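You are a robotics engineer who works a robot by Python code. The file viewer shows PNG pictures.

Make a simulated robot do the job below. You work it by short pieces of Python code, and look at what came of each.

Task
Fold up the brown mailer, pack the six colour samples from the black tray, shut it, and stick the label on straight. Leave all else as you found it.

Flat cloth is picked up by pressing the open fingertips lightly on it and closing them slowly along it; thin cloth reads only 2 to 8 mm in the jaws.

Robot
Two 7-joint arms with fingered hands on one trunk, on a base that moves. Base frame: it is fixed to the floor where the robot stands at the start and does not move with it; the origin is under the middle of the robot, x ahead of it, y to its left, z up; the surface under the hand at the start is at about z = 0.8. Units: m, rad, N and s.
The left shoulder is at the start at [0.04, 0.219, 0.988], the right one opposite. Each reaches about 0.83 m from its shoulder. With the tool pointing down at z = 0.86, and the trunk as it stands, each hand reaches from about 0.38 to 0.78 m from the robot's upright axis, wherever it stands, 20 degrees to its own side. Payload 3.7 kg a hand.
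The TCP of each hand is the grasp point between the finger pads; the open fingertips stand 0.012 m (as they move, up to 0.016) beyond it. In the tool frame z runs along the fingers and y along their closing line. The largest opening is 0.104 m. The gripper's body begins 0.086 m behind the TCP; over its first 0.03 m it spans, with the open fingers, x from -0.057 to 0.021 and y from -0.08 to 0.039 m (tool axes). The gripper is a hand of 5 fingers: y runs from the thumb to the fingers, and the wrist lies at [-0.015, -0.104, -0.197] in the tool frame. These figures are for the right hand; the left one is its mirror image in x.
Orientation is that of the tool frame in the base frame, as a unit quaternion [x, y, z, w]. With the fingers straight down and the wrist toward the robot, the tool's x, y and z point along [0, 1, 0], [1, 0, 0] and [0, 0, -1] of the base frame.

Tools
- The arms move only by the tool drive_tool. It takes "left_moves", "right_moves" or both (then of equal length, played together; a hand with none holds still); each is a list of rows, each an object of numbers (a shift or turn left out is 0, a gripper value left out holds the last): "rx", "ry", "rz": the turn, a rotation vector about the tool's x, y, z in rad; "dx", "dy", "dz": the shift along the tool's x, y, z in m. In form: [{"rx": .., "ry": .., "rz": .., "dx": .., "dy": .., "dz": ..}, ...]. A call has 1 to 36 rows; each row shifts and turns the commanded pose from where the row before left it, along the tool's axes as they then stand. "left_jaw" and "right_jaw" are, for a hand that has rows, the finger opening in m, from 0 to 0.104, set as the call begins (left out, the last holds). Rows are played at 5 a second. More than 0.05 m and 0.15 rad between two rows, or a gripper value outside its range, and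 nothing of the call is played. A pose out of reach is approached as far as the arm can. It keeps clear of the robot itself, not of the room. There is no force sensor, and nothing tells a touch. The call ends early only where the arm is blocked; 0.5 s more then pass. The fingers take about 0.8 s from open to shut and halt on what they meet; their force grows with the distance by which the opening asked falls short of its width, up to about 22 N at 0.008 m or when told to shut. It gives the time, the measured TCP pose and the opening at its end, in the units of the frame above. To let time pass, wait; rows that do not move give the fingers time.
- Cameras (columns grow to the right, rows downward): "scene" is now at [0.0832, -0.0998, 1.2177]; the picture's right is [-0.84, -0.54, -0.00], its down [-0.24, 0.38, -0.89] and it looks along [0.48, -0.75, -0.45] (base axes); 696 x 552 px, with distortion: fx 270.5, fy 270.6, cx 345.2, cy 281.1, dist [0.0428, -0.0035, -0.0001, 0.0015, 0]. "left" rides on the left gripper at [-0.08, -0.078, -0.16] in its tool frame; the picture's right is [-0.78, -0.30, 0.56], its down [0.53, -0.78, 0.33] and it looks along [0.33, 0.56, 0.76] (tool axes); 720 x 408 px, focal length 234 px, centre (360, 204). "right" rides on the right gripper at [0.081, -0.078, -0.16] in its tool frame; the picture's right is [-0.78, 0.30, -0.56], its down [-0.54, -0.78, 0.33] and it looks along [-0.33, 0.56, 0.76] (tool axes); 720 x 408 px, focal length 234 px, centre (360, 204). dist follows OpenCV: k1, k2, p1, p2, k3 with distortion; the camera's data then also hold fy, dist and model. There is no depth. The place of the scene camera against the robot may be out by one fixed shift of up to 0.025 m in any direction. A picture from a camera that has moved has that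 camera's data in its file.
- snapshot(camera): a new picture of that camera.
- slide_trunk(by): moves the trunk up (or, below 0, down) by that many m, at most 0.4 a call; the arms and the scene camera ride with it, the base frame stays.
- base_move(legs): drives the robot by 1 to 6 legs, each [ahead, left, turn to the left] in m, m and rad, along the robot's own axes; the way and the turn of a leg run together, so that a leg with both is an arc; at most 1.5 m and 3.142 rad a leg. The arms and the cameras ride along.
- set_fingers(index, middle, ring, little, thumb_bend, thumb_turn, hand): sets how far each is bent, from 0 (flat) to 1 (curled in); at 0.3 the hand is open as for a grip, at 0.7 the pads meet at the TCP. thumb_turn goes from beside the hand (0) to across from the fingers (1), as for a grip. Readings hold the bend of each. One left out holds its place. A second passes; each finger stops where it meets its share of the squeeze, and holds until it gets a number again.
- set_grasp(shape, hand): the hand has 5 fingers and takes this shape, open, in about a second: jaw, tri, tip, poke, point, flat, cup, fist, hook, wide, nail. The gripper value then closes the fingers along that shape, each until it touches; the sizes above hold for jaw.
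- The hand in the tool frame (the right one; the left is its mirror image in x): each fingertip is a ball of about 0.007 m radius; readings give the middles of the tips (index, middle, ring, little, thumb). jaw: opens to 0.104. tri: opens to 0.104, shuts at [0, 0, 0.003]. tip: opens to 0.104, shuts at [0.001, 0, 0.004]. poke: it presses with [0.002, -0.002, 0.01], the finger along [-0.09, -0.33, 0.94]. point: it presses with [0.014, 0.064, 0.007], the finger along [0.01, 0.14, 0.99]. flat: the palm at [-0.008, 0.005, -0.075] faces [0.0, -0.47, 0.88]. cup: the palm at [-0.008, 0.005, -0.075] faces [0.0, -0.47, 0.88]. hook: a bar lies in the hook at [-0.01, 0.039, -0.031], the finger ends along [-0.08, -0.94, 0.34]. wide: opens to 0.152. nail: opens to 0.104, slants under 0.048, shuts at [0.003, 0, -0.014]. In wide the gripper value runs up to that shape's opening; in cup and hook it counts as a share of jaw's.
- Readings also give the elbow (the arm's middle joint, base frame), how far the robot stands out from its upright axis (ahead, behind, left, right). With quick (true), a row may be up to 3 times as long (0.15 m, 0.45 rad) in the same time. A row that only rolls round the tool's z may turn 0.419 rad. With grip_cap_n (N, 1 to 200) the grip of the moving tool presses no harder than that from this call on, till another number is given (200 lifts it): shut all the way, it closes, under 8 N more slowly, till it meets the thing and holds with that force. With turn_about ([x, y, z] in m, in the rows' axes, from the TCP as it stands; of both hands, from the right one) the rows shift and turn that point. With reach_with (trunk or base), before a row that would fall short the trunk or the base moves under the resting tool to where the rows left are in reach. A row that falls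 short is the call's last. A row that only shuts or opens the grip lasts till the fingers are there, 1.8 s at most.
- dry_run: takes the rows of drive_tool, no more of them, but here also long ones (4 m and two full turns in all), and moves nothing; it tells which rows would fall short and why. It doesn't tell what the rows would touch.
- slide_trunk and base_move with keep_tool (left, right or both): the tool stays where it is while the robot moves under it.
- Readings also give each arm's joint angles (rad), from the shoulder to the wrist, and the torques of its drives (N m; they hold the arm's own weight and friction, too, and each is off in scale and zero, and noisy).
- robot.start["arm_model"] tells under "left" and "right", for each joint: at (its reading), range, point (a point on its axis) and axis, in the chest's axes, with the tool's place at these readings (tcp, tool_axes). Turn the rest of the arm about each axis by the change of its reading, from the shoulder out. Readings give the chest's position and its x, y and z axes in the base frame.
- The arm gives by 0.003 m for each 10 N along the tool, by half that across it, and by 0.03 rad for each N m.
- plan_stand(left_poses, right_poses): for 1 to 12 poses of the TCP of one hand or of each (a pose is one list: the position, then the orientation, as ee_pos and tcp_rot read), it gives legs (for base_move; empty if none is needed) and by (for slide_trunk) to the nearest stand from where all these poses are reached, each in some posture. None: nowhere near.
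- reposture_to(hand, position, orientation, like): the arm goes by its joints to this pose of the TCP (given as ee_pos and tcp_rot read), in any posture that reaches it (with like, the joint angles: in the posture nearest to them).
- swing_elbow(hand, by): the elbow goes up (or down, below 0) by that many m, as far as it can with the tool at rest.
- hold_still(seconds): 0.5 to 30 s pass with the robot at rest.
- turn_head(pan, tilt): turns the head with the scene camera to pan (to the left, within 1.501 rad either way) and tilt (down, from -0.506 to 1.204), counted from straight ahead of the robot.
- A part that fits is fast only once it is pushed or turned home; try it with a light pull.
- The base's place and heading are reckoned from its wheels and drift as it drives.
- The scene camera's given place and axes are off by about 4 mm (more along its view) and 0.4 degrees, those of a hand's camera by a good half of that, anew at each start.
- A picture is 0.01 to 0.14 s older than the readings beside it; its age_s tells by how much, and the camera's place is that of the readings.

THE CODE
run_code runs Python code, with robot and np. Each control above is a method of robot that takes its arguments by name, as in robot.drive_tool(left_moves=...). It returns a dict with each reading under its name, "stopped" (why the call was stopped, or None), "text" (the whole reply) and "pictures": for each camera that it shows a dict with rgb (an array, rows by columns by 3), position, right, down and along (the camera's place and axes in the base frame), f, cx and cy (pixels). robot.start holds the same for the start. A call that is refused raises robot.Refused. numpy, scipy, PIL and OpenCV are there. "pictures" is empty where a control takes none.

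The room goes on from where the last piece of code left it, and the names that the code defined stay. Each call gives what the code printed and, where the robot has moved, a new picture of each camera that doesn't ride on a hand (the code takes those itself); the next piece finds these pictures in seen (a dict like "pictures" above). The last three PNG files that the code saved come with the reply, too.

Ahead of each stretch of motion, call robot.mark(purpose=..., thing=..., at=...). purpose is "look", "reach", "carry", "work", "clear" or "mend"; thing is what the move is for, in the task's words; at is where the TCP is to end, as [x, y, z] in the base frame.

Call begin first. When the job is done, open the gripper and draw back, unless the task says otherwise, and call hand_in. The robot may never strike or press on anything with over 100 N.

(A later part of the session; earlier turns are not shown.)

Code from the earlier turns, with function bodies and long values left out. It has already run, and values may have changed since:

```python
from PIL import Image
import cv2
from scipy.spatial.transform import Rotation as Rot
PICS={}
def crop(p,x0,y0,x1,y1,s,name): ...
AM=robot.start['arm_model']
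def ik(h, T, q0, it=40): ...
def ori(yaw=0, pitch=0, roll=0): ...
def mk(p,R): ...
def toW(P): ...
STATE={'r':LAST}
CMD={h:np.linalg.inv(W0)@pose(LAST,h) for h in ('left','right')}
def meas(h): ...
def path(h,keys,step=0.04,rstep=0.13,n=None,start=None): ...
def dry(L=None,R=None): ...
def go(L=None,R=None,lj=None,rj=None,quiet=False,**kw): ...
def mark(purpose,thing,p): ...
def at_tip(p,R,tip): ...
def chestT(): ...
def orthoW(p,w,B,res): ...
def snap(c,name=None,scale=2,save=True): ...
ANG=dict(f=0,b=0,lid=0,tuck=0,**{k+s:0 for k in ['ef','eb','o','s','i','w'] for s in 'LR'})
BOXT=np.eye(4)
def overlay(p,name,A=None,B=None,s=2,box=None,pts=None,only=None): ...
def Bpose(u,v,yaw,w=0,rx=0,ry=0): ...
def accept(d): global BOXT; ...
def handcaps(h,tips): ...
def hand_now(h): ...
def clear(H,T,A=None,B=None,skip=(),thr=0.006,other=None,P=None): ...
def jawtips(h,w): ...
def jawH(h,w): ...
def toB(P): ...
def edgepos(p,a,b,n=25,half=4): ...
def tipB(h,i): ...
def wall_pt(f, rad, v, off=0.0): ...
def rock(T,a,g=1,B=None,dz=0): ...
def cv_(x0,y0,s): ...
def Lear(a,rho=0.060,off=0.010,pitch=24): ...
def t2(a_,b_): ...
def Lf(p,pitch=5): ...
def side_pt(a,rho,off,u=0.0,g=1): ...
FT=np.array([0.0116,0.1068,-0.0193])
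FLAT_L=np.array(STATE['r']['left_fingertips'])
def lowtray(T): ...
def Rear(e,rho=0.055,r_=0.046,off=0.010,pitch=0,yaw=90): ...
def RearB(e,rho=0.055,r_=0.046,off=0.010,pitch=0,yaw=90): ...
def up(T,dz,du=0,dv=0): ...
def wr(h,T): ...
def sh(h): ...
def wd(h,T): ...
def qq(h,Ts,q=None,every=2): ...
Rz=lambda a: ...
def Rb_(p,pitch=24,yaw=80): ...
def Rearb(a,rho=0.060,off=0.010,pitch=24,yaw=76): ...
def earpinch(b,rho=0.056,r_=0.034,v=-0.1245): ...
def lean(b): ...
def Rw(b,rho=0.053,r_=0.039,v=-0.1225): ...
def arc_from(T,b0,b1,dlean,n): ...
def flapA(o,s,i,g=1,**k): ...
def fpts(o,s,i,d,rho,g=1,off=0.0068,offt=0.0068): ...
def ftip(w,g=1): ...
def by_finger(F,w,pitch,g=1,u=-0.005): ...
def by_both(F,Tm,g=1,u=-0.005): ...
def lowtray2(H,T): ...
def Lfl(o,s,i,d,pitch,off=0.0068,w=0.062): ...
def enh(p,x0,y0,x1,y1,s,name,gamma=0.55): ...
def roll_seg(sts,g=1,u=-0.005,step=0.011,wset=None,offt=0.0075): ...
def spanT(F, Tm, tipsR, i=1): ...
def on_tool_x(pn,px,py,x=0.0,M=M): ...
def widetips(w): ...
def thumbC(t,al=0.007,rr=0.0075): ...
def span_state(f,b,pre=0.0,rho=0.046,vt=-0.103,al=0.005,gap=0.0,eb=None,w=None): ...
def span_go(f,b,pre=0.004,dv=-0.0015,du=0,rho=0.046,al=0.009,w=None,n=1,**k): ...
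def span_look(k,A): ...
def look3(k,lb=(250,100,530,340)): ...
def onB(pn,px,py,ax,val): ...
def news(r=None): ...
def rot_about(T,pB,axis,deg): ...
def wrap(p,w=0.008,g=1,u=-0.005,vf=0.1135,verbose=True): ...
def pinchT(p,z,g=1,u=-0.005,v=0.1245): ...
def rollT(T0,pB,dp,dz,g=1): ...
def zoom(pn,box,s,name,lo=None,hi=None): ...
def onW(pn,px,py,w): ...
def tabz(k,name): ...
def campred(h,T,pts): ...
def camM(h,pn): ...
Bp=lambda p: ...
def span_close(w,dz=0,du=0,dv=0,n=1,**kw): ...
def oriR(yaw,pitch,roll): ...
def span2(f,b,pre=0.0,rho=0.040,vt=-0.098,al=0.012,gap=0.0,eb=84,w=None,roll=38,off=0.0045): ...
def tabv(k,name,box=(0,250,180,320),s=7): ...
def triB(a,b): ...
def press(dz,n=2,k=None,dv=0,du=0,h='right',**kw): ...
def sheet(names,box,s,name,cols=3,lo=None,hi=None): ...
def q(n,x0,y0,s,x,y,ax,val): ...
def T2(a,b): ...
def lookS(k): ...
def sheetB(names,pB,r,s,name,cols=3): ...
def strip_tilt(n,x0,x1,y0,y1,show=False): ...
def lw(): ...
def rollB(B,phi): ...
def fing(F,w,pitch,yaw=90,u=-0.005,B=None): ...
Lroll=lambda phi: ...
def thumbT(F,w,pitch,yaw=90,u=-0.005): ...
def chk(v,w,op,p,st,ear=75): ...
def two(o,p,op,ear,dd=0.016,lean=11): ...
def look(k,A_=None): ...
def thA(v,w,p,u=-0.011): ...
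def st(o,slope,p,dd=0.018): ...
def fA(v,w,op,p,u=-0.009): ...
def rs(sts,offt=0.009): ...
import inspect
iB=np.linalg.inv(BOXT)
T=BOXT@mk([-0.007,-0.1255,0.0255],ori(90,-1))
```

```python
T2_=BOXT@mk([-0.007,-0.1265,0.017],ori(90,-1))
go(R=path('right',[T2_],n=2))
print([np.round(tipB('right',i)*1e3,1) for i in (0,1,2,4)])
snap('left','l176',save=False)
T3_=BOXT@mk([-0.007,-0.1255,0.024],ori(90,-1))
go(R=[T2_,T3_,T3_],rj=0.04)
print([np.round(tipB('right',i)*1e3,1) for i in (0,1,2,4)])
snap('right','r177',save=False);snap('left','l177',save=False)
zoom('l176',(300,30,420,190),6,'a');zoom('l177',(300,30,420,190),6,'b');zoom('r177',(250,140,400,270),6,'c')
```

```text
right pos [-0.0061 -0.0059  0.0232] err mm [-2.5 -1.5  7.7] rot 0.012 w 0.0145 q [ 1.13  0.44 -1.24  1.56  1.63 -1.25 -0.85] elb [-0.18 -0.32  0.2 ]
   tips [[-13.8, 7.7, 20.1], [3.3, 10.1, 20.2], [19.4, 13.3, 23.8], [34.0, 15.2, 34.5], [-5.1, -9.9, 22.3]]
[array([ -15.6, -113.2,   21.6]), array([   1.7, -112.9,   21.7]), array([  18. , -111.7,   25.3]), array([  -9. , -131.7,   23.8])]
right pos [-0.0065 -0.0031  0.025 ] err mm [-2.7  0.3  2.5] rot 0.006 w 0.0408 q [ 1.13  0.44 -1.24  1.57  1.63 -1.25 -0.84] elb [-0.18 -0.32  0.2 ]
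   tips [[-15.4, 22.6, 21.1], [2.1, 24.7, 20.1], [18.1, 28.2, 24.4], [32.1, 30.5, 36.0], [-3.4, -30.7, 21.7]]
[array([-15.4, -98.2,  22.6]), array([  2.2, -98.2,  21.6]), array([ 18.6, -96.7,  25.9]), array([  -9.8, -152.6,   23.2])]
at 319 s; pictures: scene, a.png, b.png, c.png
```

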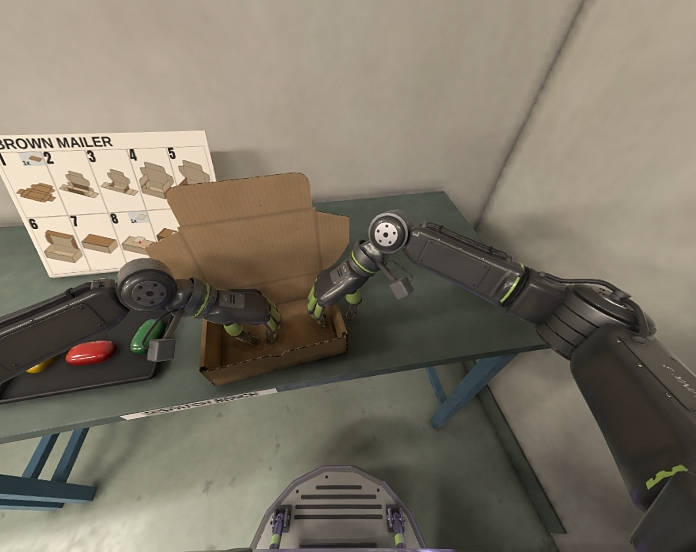

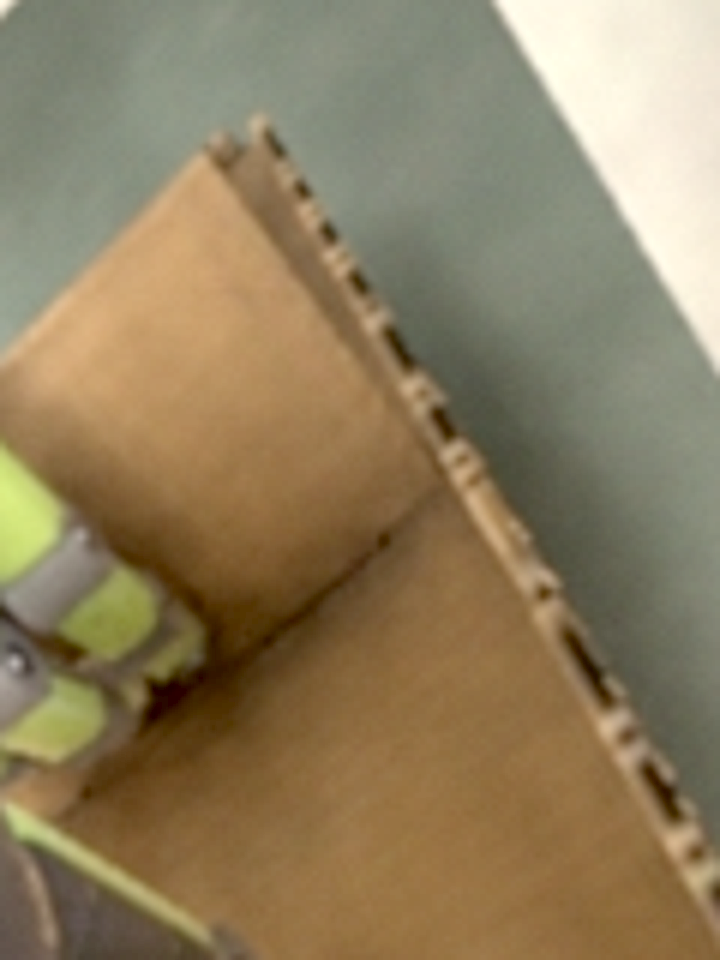

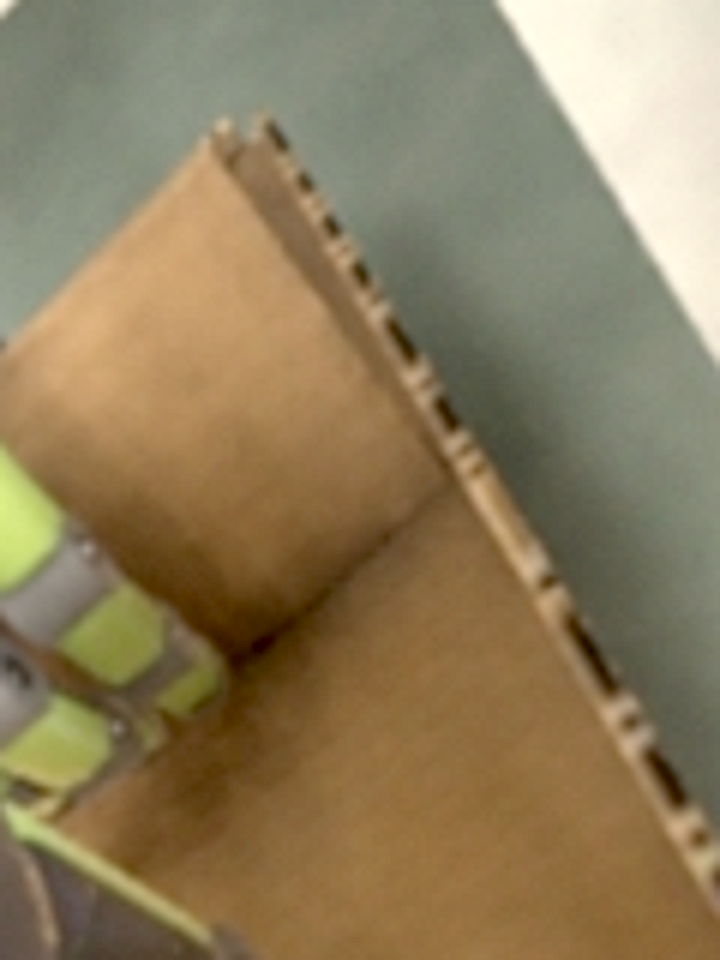

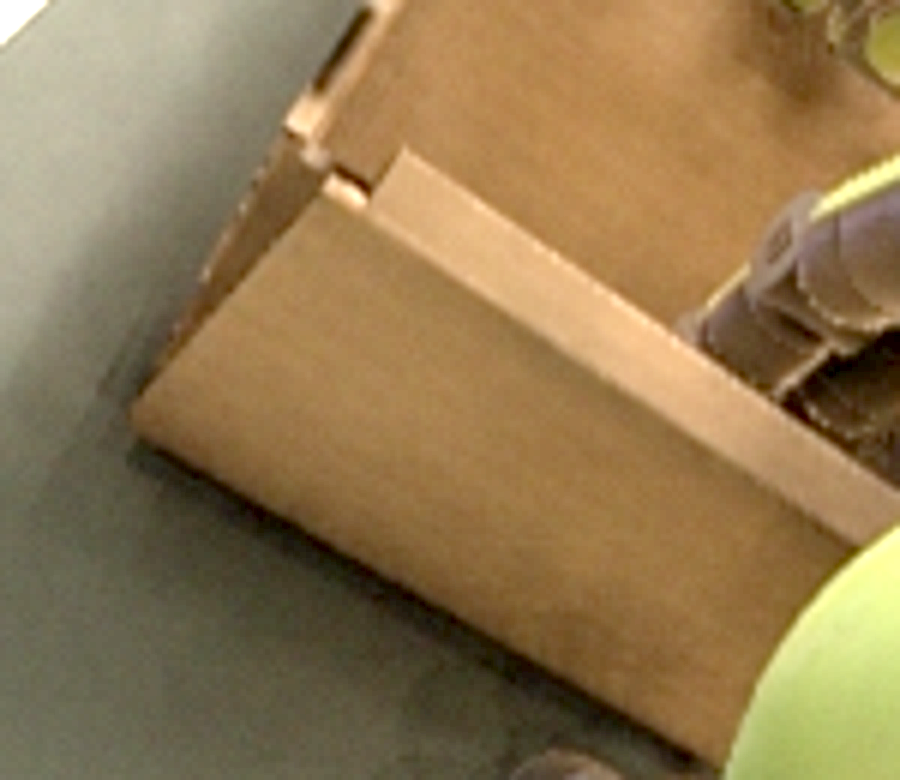

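```python
ANG.update(oR=90,sR=90,iR=90)
import types
names=[k for k,v in globals().items() if isinstance(v,types.FunctionType) and v.__module__==go.__module__]
print(names)
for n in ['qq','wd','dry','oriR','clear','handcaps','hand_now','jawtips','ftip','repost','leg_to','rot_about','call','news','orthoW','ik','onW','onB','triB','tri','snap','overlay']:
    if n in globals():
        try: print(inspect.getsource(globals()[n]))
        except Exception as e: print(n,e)
print(FLAT_L,FT)
```

```text
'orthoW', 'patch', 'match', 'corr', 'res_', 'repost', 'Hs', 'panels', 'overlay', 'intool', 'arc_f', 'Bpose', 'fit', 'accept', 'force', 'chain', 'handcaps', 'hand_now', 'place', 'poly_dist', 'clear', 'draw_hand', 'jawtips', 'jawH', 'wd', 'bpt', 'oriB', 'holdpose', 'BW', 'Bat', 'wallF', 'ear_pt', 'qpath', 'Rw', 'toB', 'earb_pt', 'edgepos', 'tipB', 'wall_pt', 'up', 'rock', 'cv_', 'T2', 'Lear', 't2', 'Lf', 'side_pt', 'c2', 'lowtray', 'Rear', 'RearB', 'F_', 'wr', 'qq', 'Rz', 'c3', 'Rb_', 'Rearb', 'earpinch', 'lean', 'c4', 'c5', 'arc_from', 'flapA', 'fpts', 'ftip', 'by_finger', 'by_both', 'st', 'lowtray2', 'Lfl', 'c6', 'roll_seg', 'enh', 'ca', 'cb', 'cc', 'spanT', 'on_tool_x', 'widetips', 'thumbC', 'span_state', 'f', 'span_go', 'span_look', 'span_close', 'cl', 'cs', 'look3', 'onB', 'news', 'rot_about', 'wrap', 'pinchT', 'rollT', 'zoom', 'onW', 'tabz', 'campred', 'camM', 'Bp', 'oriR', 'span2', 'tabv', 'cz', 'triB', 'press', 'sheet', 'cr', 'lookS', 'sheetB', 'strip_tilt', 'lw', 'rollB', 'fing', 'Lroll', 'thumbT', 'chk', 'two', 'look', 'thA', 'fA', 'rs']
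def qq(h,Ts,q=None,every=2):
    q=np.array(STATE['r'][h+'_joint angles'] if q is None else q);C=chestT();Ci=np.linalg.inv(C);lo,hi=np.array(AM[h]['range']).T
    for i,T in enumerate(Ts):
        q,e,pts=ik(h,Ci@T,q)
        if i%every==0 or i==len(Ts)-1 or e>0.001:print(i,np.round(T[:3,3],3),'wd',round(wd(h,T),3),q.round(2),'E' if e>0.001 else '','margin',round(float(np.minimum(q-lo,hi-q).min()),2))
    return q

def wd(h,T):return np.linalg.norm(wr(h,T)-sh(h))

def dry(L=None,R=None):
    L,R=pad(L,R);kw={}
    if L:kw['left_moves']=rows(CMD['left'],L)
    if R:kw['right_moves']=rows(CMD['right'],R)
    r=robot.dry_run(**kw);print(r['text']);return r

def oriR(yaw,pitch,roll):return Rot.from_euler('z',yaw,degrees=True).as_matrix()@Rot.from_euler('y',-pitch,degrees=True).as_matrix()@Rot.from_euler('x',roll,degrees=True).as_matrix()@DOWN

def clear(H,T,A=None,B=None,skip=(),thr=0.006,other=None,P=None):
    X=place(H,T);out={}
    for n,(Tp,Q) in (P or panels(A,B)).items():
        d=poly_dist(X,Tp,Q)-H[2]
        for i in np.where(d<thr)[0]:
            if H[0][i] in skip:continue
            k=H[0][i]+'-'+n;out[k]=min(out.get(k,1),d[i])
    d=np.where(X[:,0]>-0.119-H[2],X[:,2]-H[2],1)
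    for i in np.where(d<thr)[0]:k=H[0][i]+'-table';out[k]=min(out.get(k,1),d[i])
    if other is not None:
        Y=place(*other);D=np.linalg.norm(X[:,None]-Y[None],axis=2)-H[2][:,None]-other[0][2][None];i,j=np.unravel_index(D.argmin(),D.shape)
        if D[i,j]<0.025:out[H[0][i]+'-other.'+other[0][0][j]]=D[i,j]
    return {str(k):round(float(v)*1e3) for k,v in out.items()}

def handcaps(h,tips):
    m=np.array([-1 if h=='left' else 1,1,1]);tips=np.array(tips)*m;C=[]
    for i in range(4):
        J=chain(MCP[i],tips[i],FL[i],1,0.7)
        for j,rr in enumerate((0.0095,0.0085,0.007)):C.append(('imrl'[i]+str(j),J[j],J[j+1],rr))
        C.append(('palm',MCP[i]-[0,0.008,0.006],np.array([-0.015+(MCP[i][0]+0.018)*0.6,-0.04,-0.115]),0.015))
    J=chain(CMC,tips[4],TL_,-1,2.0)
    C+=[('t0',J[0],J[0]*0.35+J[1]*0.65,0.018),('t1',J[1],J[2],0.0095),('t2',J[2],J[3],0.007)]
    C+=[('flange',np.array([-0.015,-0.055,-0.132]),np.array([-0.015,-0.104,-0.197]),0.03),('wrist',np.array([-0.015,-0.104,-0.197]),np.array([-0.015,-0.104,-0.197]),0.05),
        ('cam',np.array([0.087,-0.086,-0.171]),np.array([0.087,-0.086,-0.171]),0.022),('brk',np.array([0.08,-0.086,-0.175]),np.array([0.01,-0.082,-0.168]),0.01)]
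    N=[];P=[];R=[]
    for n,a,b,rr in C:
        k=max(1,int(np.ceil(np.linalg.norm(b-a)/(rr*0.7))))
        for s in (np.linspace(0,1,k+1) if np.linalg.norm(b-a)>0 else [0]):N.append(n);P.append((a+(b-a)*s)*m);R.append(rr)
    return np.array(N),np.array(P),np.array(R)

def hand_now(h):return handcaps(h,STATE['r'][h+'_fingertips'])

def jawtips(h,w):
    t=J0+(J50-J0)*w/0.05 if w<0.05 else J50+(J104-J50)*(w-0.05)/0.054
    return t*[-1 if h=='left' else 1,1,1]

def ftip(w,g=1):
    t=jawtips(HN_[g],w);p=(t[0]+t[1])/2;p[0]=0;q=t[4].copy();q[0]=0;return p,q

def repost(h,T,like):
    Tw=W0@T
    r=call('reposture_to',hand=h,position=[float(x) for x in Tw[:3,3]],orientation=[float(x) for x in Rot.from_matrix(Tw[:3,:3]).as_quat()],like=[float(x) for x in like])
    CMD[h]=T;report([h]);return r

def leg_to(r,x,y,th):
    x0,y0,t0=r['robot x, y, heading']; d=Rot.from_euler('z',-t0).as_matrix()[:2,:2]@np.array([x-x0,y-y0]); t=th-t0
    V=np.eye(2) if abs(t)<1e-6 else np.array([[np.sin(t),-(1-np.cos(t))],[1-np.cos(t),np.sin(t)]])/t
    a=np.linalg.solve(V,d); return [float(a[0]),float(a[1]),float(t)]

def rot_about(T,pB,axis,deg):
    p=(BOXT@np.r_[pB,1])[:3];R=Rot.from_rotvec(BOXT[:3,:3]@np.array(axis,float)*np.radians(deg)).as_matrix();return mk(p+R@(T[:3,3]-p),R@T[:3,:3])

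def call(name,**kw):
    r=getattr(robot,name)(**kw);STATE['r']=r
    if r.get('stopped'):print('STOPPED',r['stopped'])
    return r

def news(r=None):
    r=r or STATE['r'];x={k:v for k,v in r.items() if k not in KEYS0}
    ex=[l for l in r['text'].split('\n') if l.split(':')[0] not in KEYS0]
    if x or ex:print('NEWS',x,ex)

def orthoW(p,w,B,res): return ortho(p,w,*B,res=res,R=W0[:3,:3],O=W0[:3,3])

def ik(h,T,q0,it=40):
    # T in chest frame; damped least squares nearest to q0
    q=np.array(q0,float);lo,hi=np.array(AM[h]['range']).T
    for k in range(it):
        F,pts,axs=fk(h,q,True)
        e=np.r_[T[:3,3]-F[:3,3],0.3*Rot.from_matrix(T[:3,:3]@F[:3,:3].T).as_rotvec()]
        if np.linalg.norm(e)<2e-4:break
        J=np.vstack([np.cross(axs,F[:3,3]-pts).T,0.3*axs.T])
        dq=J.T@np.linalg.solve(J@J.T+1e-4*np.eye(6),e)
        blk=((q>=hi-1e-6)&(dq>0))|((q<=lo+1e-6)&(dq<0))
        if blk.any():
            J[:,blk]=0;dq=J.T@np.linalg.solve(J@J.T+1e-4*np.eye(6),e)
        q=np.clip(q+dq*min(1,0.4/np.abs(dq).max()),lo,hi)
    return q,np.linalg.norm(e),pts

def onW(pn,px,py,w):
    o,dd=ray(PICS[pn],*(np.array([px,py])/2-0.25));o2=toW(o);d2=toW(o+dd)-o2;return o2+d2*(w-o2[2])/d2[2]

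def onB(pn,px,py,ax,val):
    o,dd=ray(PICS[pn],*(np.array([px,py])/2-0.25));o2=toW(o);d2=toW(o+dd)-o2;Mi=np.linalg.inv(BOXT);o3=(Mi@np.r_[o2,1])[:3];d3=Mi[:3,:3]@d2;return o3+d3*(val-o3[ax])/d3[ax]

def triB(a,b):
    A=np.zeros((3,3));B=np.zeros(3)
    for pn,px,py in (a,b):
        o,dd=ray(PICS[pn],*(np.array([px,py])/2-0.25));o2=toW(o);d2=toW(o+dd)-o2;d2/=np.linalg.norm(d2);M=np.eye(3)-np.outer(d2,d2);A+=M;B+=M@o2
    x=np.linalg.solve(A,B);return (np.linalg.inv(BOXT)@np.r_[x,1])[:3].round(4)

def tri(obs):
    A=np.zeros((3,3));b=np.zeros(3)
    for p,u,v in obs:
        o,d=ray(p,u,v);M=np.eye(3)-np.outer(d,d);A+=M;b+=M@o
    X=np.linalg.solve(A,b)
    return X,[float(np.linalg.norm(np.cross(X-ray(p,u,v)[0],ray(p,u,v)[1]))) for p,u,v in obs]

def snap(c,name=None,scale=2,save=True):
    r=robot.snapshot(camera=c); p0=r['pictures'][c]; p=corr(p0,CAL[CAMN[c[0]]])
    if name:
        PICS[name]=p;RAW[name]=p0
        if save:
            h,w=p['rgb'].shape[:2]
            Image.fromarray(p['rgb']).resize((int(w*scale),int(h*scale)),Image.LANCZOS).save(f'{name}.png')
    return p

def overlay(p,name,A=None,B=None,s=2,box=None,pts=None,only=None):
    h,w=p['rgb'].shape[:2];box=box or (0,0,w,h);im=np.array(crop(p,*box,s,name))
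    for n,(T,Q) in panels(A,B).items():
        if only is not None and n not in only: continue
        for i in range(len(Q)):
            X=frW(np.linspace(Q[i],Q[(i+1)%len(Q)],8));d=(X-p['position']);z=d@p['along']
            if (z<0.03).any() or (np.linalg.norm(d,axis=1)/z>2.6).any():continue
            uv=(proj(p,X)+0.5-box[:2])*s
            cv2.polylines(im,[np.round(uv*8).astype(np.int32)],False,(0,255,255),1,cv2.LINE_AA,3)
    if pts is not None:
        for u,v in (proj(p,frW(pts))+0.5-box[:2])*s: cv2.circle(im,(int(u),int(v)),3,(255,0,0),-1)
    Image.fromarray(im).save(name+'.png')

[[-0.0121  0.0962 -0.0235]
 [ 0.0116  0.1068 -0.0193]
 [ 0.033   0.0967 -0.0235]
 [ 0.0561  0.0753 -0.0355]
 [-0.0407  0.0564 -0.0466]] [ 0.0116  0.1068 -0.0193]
at 319 s; pictures: none, as the robot has not moved
```

```python
print(list(PICS.keys())[:60])
snap('scene','s177')
```

```text
['s0', 'l0', 'r0', 's1', 's2', 's3', 'l3', 'r3', 's4', 'l4', 'r4', 'l5', 'r5', 's5', 'l6', 'r6', 's6', 'r7', 'l7', 'r8', 'l8', 'r9', 'l9', 'r10', 'l10', 'r11', 'l11', 'r12', 'l12', 'r13', 'l13', 'r14', 'l14', 's14', 'r15', 'r16', 'l16', 'r17', 'l17', 'r18', 'l18', 'r19', 'l19', 'r20', 'l20', 'r21', 'l21', 'r21b', 'l21b', 's21', 'r22', 'l22', 'r23', 'l23', 's30', 'l30', 'r30', 'l31', 'r31', 's31']
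at 319 s; pictures: s177.png
```

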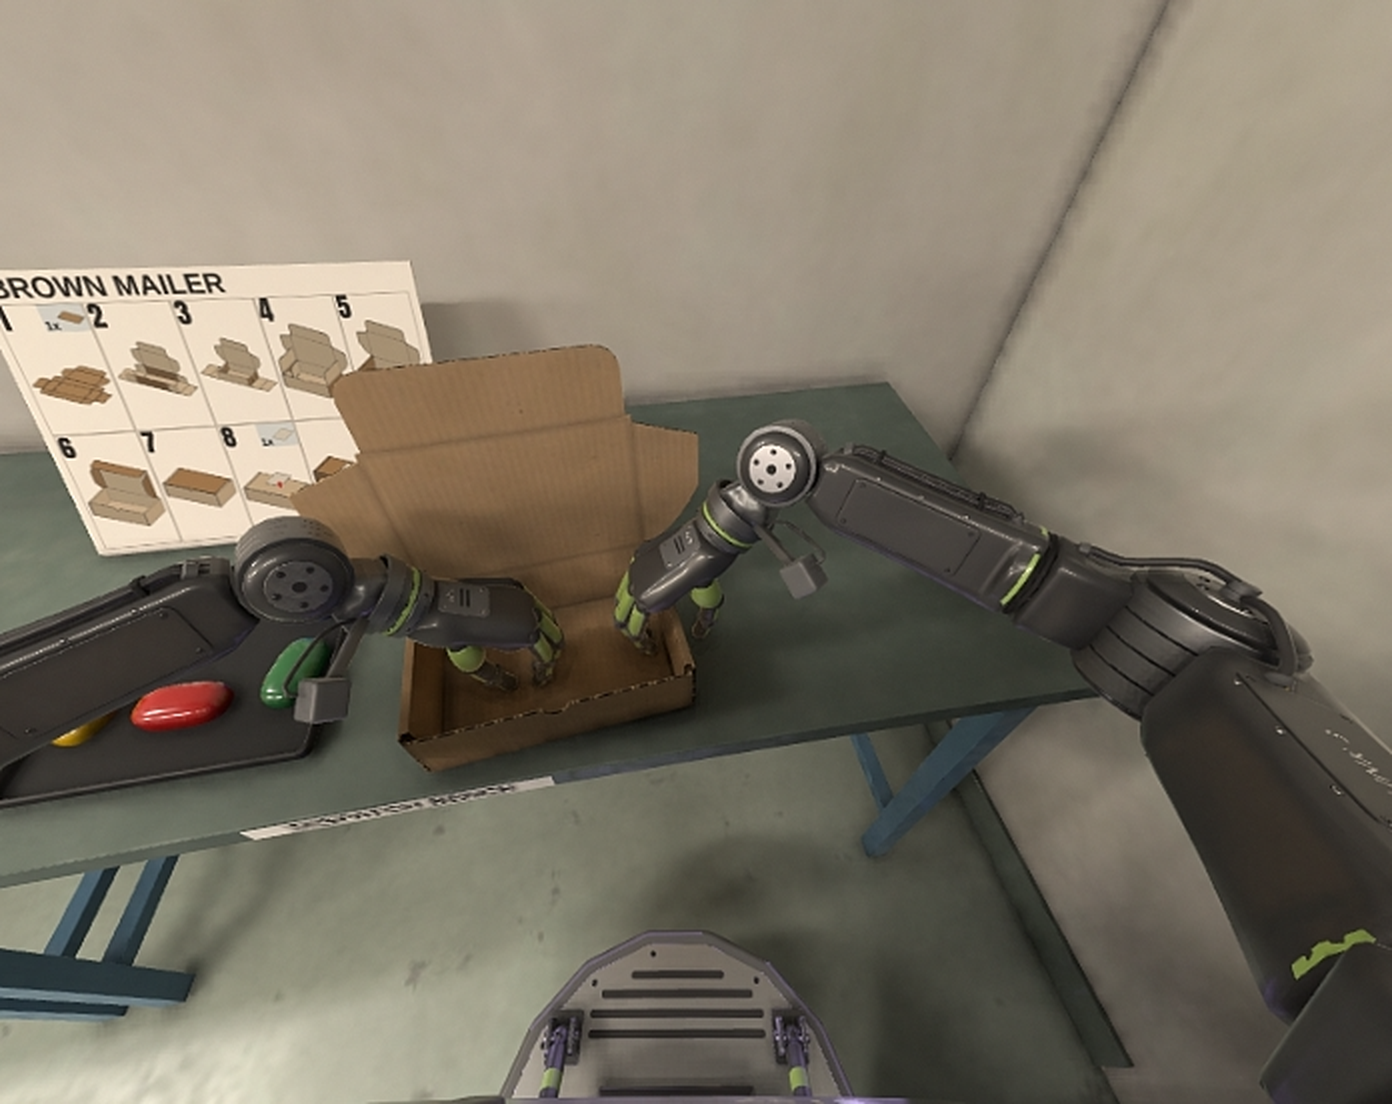

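```python
def colscore(p):
    im=orthoW(p,0.012,(-0.09,0.22,0.33,0.74),0.002);hsv=cv2.cvtColor(im,cv2.COLOR_RGB2HSV).astype(int)
    h,s,v=hsv[...,0],hsv[...,1],hsv[...,2]
    blue=((h>100)&(h<125)&(s>150)&(v>60)).sum();red=(((h<5)|(h>172))&(s>150)&(v>80)).sum();yel=((h>19)&(h<30)&(s>180)&(v>100)).sum();gr=((h>55)&(h<80)&(s>120)&(v>50)).sum()
    return blue,red,yel,gr
out=[]
for k,p in PICS.items():
    c=colscore(p);d=np.linalg.norm(toW(p['position'])-[0.05,0.52,0])
    if min(c)>150:out.append((k,c,round(d,2),toW(p['position']).round(2)))
for o in out:print(o)
```

```text
('l0', (np.int64(511), np.int64(644), np.int64(657), np.int64(270)), np.float64(0.32), array([-0.06,  0.46,  0.29]))
at 319 s; pictures: none, as the robot has not moved
```

```python
Bx=(-0.10,0.22,0.32,0.76)
def gridim(p,w,Bx,res):
    im=np.ascontiguousarray(orthoW(p,w,Bx,res))
    for u in np.arange(np.ceil(Bx[0]/0.05)*0.05,Bx[1],0.05):
        y=int((Bx[1]-u)/res);cv2.line(im,(0,y),(im.shape[1],y),(0,255,255),1);cv2.putText(im,f'{u:.2f}',(2,y-2),0,0.4,(0,255,255),1)
    for v in np.arange(np.ceil(Bx[2]/0.05)*0.05,Bx[3],0.05):
        x=int((Bx[3]-v)/res);cv2.line(im,(x,0),(x,im.shape[0]),(0,255,255),1);cv2.putText(im,f'{v:.2f}',(x+2,12),0,0.4,(0,255,255),1)
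    return im
out=[]
for k,p in PICS.items():
    c=colscore(p)
    if sum(np.array(c)>100)>=3:out.append((k,[int(x) for x in c]))
print(out)
Image.fromarray(np.vstack([gridim(PICS[k],0.012,Bx,0.0005) for k in ('l0','s177')])).save('a.png')
crop(PICS['l0'],0,0,720,408,2,'b')
```

```text
[('s0', [455, 730, 0, 119]), ('l0', [511, 644, 657, 270]), ('s1', [430, 742, 612, 119]), ('s2', [185, 762, 647, 4]), ('s4', [255, 664, 606, 45]), ('s21', [206, 643, 615, 128]), ('s30', [217, 649, 511, 131]), ('s31', [213, 652, 504, 137]), ('s33', [163, 632, 0, 120]), ('s34', [168, 664, 0, 104]), ('l35', [525, 662, 0, 406]), ('s35', [92, 612, 573, 137]), ('l36', [455, 453, 0, 505]), ('s36', [0, 597, 546, 103]), ('s37', [0, 619, 555, 170]), ('l39', [443, 352, 0, 282]), ('s52', [0, 591, 552, 109]), ('s111', [149, 625, 405, 68]), ('s112', [151, 664, 292, 78]), ('s113', [146, 612, 258, 53]), ('s116', [144, 671, 196, 69])]
at 319 s; pictures: a.png, b.png
```

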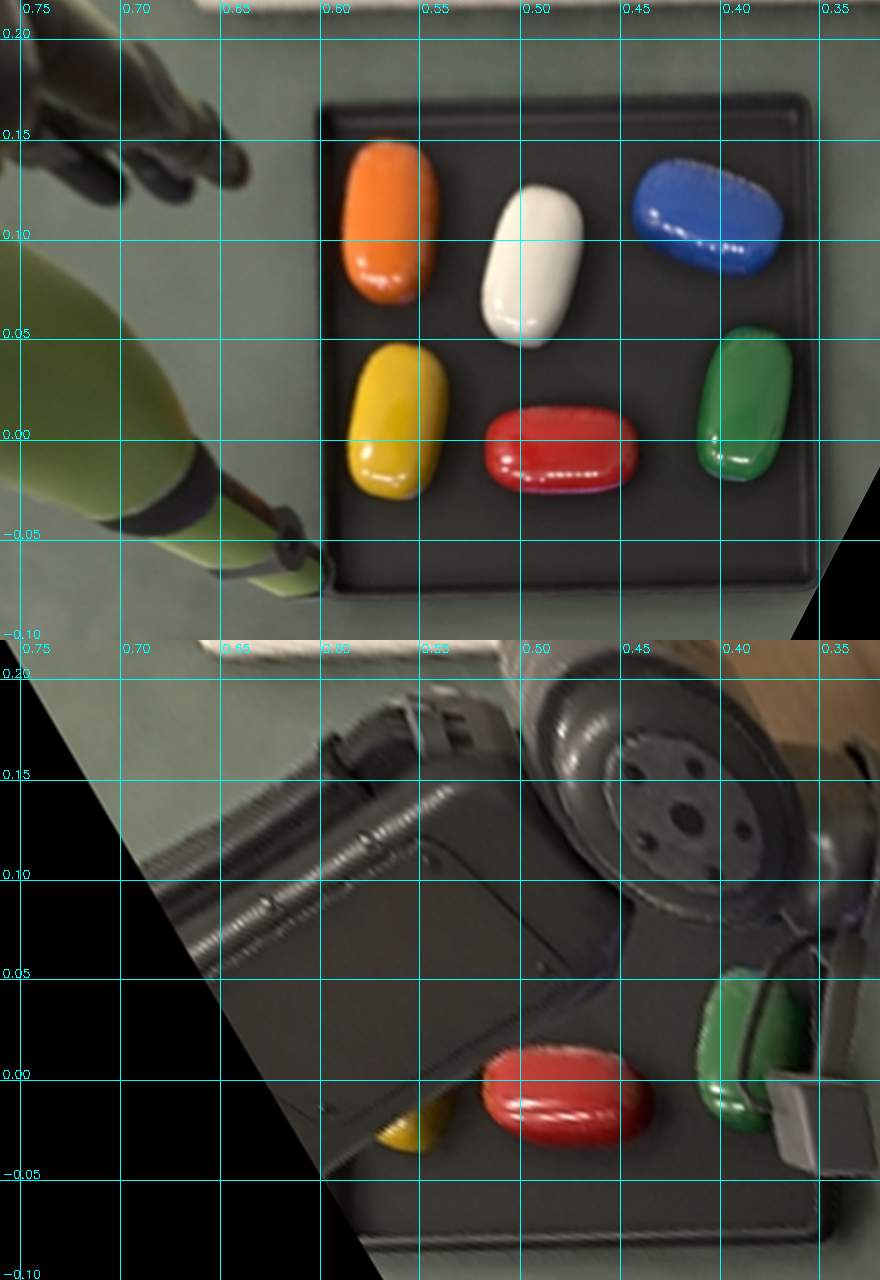

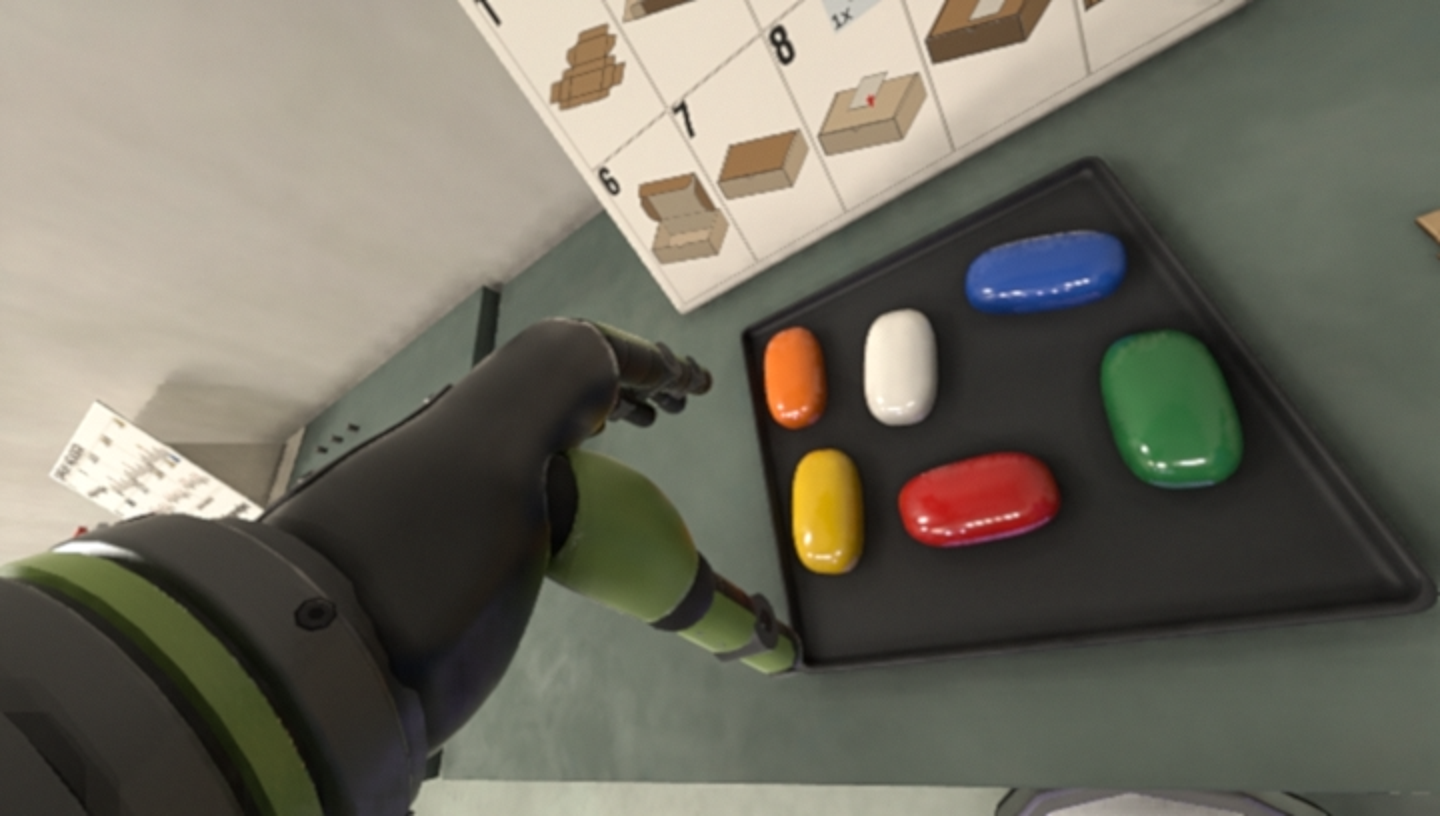

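```python
print({h:np.round(AM[h]['range'],2).tolist() for h in ('left','right')})
FD=np.array([0,np.cos(np.radians(28)),np.sin(np.radians(28))]);FN=np.array([0,-FD[2],FD[1]])
def flatR(g,psi,dip=0,tw=0):
    # g=+1 left. psi: fingers turned inward; dip: fingers pointing down; tw: palm turned downward
    f=np.array([np.cos(np.radians(psi)),-g*np.sin(np.radians(psi)),0]);n=np.array([-np.sin(np.radians(psi)),-g*np.cos(np.radians(psi)),0])
    Rw_=np.stack([np.cross(f,n),f,n],1);Rt=np.stack([np.cross(FD,FN),FD,FN],1)
    return Rot.from_euler('y',dip,degrees=True).as_matrix()@Rot.from_rotvec(f*np.radians(-g*tw)).as_matrix()@Rw_@Rt.T
def flatT(g,p,psi,dip=0,tw=0,B=None):return (BOXT if B is None else B)@at_tip(p,flatR(g,psi,dip,tw),FT*[g,1,1])
for bx in [(0.015,0.10,0),(0.03,0.06,0)]:
    B=Bpose(*bx,-0.0015)
    for h,g in (('left',1),('right',-1)):
        for dip in (0,25):
            keys=[flatT(g,[0.10,g*0.19,0.17],35,dip,B=B),flatT(g,[0.05,g*0.12,0.17],20,dip,B=B),flatT(g,[-0.02,g*0.12,0.115],20,dip-25,B=B)]
            P=path(h,[up(CMD[h],0.12)]+keys[:1]);q=np.array(STATE['r'][h+'_joint angles']);Ci=np.linalg.inv(chestT())
            for T in P:q,e,_=ik(h,Ci@T,q)
            print(bx,h,dip);qq(h,keys,q,every=1)
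```

```text
{'left': [[-1.15, 2.97], [-0.4, 2.57], [-2.57, 2.57], [0.03, 2.51], [-2.86, 2.86], [-2.01, 2.01], [-3.0, 3.0]], 'right': [[-1.15, 2.97], [-0.4, 2.57], [-2.57, 2.57], [0.03, 2.51], [-2.86, 2.86], [-2.01, 2.01], [-3.0, 3.0]]}
(0.015, 0.1, 0) left 0
0 [0.007 0.284 0.18 ] wd 0.398 [-0.45  1.19  0.25  1.87  2.86 -0.72 -0.16]  margin 0.0
1 [-0.038  0.186  0.18 ] wd 0.267 [-0.59  1.06  0.16  2.38  2.73 -0.02 -0.22]  margin 0.13
2 [-0.103  0.186  0.08 ] wd 0.354 [-0.61  0.32  0.19  2.05  2.48 -0.8  -0.78]  margin 0.38
(0.015, 0.1, 0) left 25
0 [0.022 0.284 0.225] wd 0.388 [-0.54  1.35  0.47  1.91  2.62 -0.73  0.6 ]  margin 0.24
1 [-0.024  0.186  0.223] wd 0.244 [-1.06  1.43  0.86  2.47  1.   -0.25  2.27]  margin 0.05
2 [-0.108  0.186  0.125] wd 0.262 [-0.88  0.87  0.16  2.4   0.05  0.2   2.17]  margin 0.11
(0.015, 0.1, 0) right 0
0 [ 0.007 -0.084  0.18 ] wd 0.409 [ 0.59  0.91 -0.77  1.81  2.5  -0.55  0.12]  margin 0.36
1 [-0.038  0.014  0.18 ] wd 0.301 [ 0.89  0.94 -1.41  2.25  2.43  0.37  0.17]  margin 0.27
2 [-0.103  0.014  0.08 ] wd 0.373 [ 0.39  0.84 -1.3   1.96  0.91  0.62  0.95]  margin 0.55
(0.015, 0.1, 0) right 25
0 [ 0.022 -0.084  0.225] wd 0.401 [ 0.97  1.01 -1.03  1.85  2.3  -0.58  0.91]  margin 0.57
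1 [-0.024  0.014  0.223] wd 0.285 [ 2.18  0.65 -2.51  2.31  2.48  0.55  1.23]  margin 0.05
2 [-0.108  0.014  0.125] wd 0.281 [ 1.57  0.68 -2.56  2.32  1.96  1.13  0.75]  margin 0.0
(0.03, 0.06, 0) left 0
0 [0.022 0.244 0.18 ] wd 0.389 [-0.21  1.21 -0.01  1.91  2.86 -0.59 -0.17]  margin 0.0
1 [-0.023  0.146  0.18 ] wd 0.267 [-0.25  1.09 -0.2   2.38  2.76  0.15 -0.28]  margin 0.1
2 [-0.088  0.146  0.08 ] wd 0.352 [-0.53  0.28  0.08  2.05  2.38 -0.71 -0.77]  margin 0.46
(0.03, 0.06, 0) left 25
0 [0.037 0.244 0.225] wd 0.379 [-0.03  1.51 -0.17  1.95  2.86 -0.54  0.43]  margin 0.0
1 [-0.009  0.146  0.223] wd 0.245 [-0.57  1.81  0.24  2.46  2.84  0.31  0.58]  margin 0.02
2 [-0.093  0.146  0.125] wd 0.258 [-1.15  2.17 -0.07  2.44  1.75  1.33  0.82] E margin 0.0
(0.03, 0.06, 0) right 0
0 [ 0.022 -0.124  0.18 ] wd 0.436 [ 0.62  0.93 -0.74  1.69  2.59 -0.67  0.06]  margin 0.28
1 [-0.023 -0.026  0.18 ] wd 0.318 [ 0.71  1.   -1.15  2.18  2.45  0.16  0.15]  margin 0.33
2 [-0.088 -0.026  0.08 ] wd 0.384 [-0.25  0.22 -0.14  1.92  2.12 -0.8  -0.53]  margin 0.6
(0.03, 0.06, 0) right 25
0 [ 0.037 -0.124  0.225] wd 0.429 [ 0.96  1.02 -0.98  1.72  2.4  -0.71  0.79]  margin 0.46
1 [-0.009 -0.026  0.223] wd 0.303 [ 1.16  1.04 -1.3   2.24  0.89 -0.4   2.37]  margin 0.27
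2 [-0.093 -0.026  0.125] wd 0.295 [ 0.07  0.93 -0.71  2.27 -0.26 -0.03  2.53]  margin 0.24
at 319 s; pictures: none, as the robot has not moved
```

```python
PT=np.array([0.014,0.063,0.0])
def ptT(g,p,yaw,pitch,B=None,roll=0):return (BOXT if B is None else B)@at_tip(p,ori(yaw,pitch,roll),PT*[-g,1,1])
Ci=np.linalg.inv(chestT())
def trace(h,keys,pre):
    q=np.array(STATE['r'][h+'_joint angles']);T0=CMD[h]
    for T in path(h,pre+keys[:1]):q,e,_=ik(h,Ci@T,q)
    T0=keys[0]
    for K in keys:
        for T in path(h,[K],start=T0,n=2) if K is not T0 else [K]:q,e,_=ik(h,Ci@T,q)
        T0=K;lo,hi=np.array(AM[h]['range']).T
        print('  ',np.round(K[:3,3],3),'wd',round(wd(h,K),3),q.round(2),'E' if e>0.001 else '',round(float(np.minimum(q-lo,hi-q).min()),2))
for bx in [(0.05,0.12,0),(0.06,0.08,-4)]:
    B=Bpose(*bx,-0.0015)
    for h,g in (('left',1),('right',-1)):
        keys=[ptT(g,[0.115,g*0.17,0.18],-g*45,45,B),ptT(g,[0.045,g*0.12,0.18],-g*55,45,B),ptT(g,[-0.035,g*0.122,0.10],-g*70,35,B)]
        if g<0:keys+=[ptT(g,[-0.085,0,0.21],45,35,B),ptT(g,[-0.10,0,0.14],45,35,B),ptT(g,[-0.065,0,0.085],45,35,B)]
        print(bx,h);trace(h,keys,[up(CMD[h],0.12)])
    keys=[mk([0.018,0.388,0.015],ori(-10)),B@mk([0.005,-0.075,0.12],ori(0)),B@mk([0.005,-0.075,0.018],ori(0)),mk([0.109,0.565,0.015],ori(-2))]
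    print('pack');trace('left',keys,[up(CMD['left'],0.12)])
```

```text
(0.05, 0.12, 0) left
   [0.143 0.331 0.134] wd 0.447 [ 0.31  1.33 -0.46  1.65  2.82 -0.45 -1.56]  0.04
   [0.081 0.285 0.134] wd 0.408 [ 0.04  1.37 -0.25  1.83  2.86 -0.51 -1.62]  0.0
   [0.011 0.295 0.062] wd 0.418 [-0.07  1.42 -0.3   1.78  2.78 -0.77 -1.72]  0.08
(0.05, 0.12, 0) right
   [ 0.143 -0.091  0.134] wd 0.457 [ 0.81  0.66 -0.8   1.59  1.71 -0.46 -0.72]  0.92
   [ 0.081 -0.045  0.134] wd 0.422 [ 0.74  0.69 -0.8   1.75  1.77 -0.52 -0.76]  0.76
   [ 0.011 -0.055  0.062] wd 0.423 [ 0.66  0.75 -0.81  1.75  1.93 -0.8  -1.03]  0.77
   [-0.062  0.074  0.172] wd 0.255 [ 0.73  0.45 -0.93  2.42  0.45 -1.12  0.57]  0.1
   [-0.077  0.074  0.102] wd 0.263 [ 0.52  0.52 -1.02  2.39  0.25 -0.93  0.53]  0.12
   [-0.042  0.074  0.047] wd 0.319 [ 0.48  0.53 -1.05  2.18  0.24 -0.7   0.48]  0.33
pack
   [0.018 0.388 0.015] wd 0.339 [ 0.71  1.59 -1.1   2.11  0.89 -0.72  0.82]  0.4
   [0.055 0.045 0.118] wd 0.379 [ 1.18  0.38 -1.12  1.93  0.63 -1.87  1.32]  0.13
   [0.055 0.045 0.016] wd 0.393 [ 1.01  0.42 -1.26  1.87  0.45 -1.68  1.37]  0.33
   [0.109 0.565 0.015] wd 0.498 [ 0.84  1.48 -1.1   1.39  1.53 -0.66  0.02]  1.09
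(0.06, 0.08, -4) left
   [0.168 0.284 0.134] wd 0.461 [ 0.49  1.13 -0.51  1.58  2.42 -0.52 -1.26]  0.44
   [0.102 0.242 0.134] wd 0.422 [ 0.35  1.19 -0.44  1.76  2.5  -0.56 -1.33]  0.37
   [0.033 0.258 0.062] wd 0.43 [ 0.25  1.24 -0.46  1.72  2.48 -0.84 -1.47]  0.38
(0.06, 0.08, -4) right
   [ 0.138 -0.137  0.134] wd 0.451 [ 0.76  0.76 -0.76  1.62  1.76 -0.43 -0.73]  0.9
   [ 0.079 -0.086  0.134] wd 0.415 [ 0.7   0.78 -0.76  1.78  1.82 -0.49 -0.78]  0.73
   [ 0.008 -0.092  0.062] wd 0.417 [ 0.6   0.83 -0.75  1.77  1.97 -0.77 -1.05]  0.74
   [-0.055  0.042  0.172] wd 0.246 [ 0.7   0.53 -0.88  2.45  0.45 -1.12  0.59]  0.06
   [-0.07   0.043  0.102] wd 0.254 [ 0.48  0.59 -0.96  2.42  0.24 -0.92  0.56]  0.09
   [-0.035  0.04   0.047] wd 0.311 [ 0.44  0.59 -0.98  2.21  0.22 -0.7   0.51]  0.3
pack
   [0.018 0.388 0.015] wd 0.339 [ 0.71  1.59 -1.1   2.11  0.89 -0.72  0.82]  0.4
   [0.06  0.005 0.118] wd 0.403 [ 1.2   0.28 -1.15  1.83  0.61 -1.83  1.27]  0.18
   [0.06  0.005 0.016] wd 0.416 [ 1.04  0.31 -1.27  1.77  0.45 -1.63  1.32]  0.37
   [0.109 0.565 0.015] wd 0.498 [ 0.84  1.48 -1.1   1.39  1.53 -0.66  0.02]  1.09
at 319 s; pictures: none, as the robot has not moved
```

```python
Tg=BOXT@mk([-0.005,-0.123,0.025],ori(90,0))
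Bn=Bpose(0.05,0.10,0,-0.0015)
Tn=Bn@np.linalg.inv(BOXT)@Tg
L1=path('left',[up(CMD['left'],0.11)],n=4)
Lh=mk([0.0,0.36,0.13],ori(-20))
L2=path('left',[Lh],start=L1[-1],n=9)
R2=path('right',[Tn],start=Tg,n=len(L2))
print(len(L1),len(L2),len(R2))
H=handcaps('left',jawtips('left',0.05))
for i,(T,Tr) in enumerate(zip(L2,R2)):
    print(i,clear(H,T,B=Tr@np.linalg.inv(Tg)@BOXT,thr=0.02,other=(hand_now('right'),Tr)))
dry(L1+L2,[Tg]*len(L1)+R2)
```

```text
4 9 9
0 {}
1 {}
2 {}
3 {}
4 {}
5 {}
6 {}
7 {}
8 {}
every row is in reach
left fingertips at the last pose, as now bent (base frame): [[0.475, -0.226, 0.926], [0.485, -0.212, 0.926], [0.494, -0.198, 0.93], [0.504, -0.188, 0.942], [0.453, -0.204, 0.927]]
right fingertips at the last pose, as now bent (base frame): [[0.417, -0.569, 0.824], [0.433, -0.573, 0.824], [0.45, -0.576, 0.828], [0.464, -0.579, 0.84], [0.409, -0.623, 0.825]]
at 319 s; pictures: scene
```

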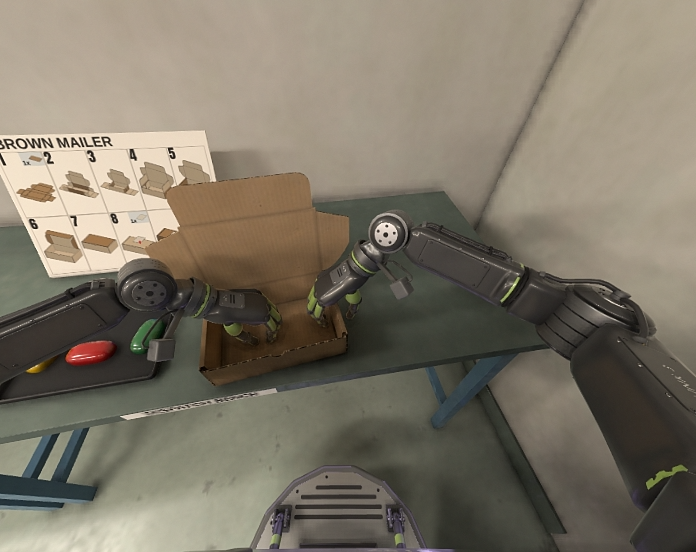

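```python
mark('carry','the folded mailer, back from the bench edge',Tn[:3,3])
go(L1,[Tg]*len(L1),rj=0.0,grip_cap_n=14,quiet=True)
print(STATE['r']['right_gripper_width'],[np.round(tipB('right',i)*1e3,1) for i in (0,1,2,4)])
go(L2,R2,lj=0.09)
accept({'u':0.05,'v':0.10,'yaw':0})
snap('left','l178');snap('right','r178',save=False);snap('scene','s178',save=False)
overlay(PICS['s178'],'c',s=4,box=(150,150,450,400));overlay(PICS['r178'],'b',s=2)
```

```text
0.0024 [array([ -14.2, -122.4,   23.6]), array([   2.7, -120.3,   23.7]), array([  20.3, -122.1,   25.9]), array([  -7.2, -141.2,   23.1])]
left pos [-0.0022  0.3588  0.1278] err mm [-2.2 -1.2 -2.2] rot 0.01 w 0.0907 q [ 0.86  1.71 -0.88  2.24  1.35 -0.9   0.47] elb [-0.33  0.58  0.35]
   tips [[43.9, 335.8, 124.4], [50.3, 351.9, 123.9], [56.2, 366.9, 127.0], [58.7, 381.3, 142.3], [-52.0, 377.3, 124.2]]
right pos [ 0.0437 -0.0256  0.026 ] err mm [-1.3 -2.6  2.5] rot 0.006 w 0.0002 q [ 1.15  0.41 -1.2   1.39  1.64 -1.25 -0.89] elb [-0.17 -0.31  0.2 ]
   tips [[36.9, -24.6, 23.0], [56.5, -23.6, 22.3], [71.0, -22.6, 26.3], [85.6, -23.8, 38.7], [42.7, -43.3, 22.4]]
at 323 s; pictures: scene, l178.png, c.png, b.png
```

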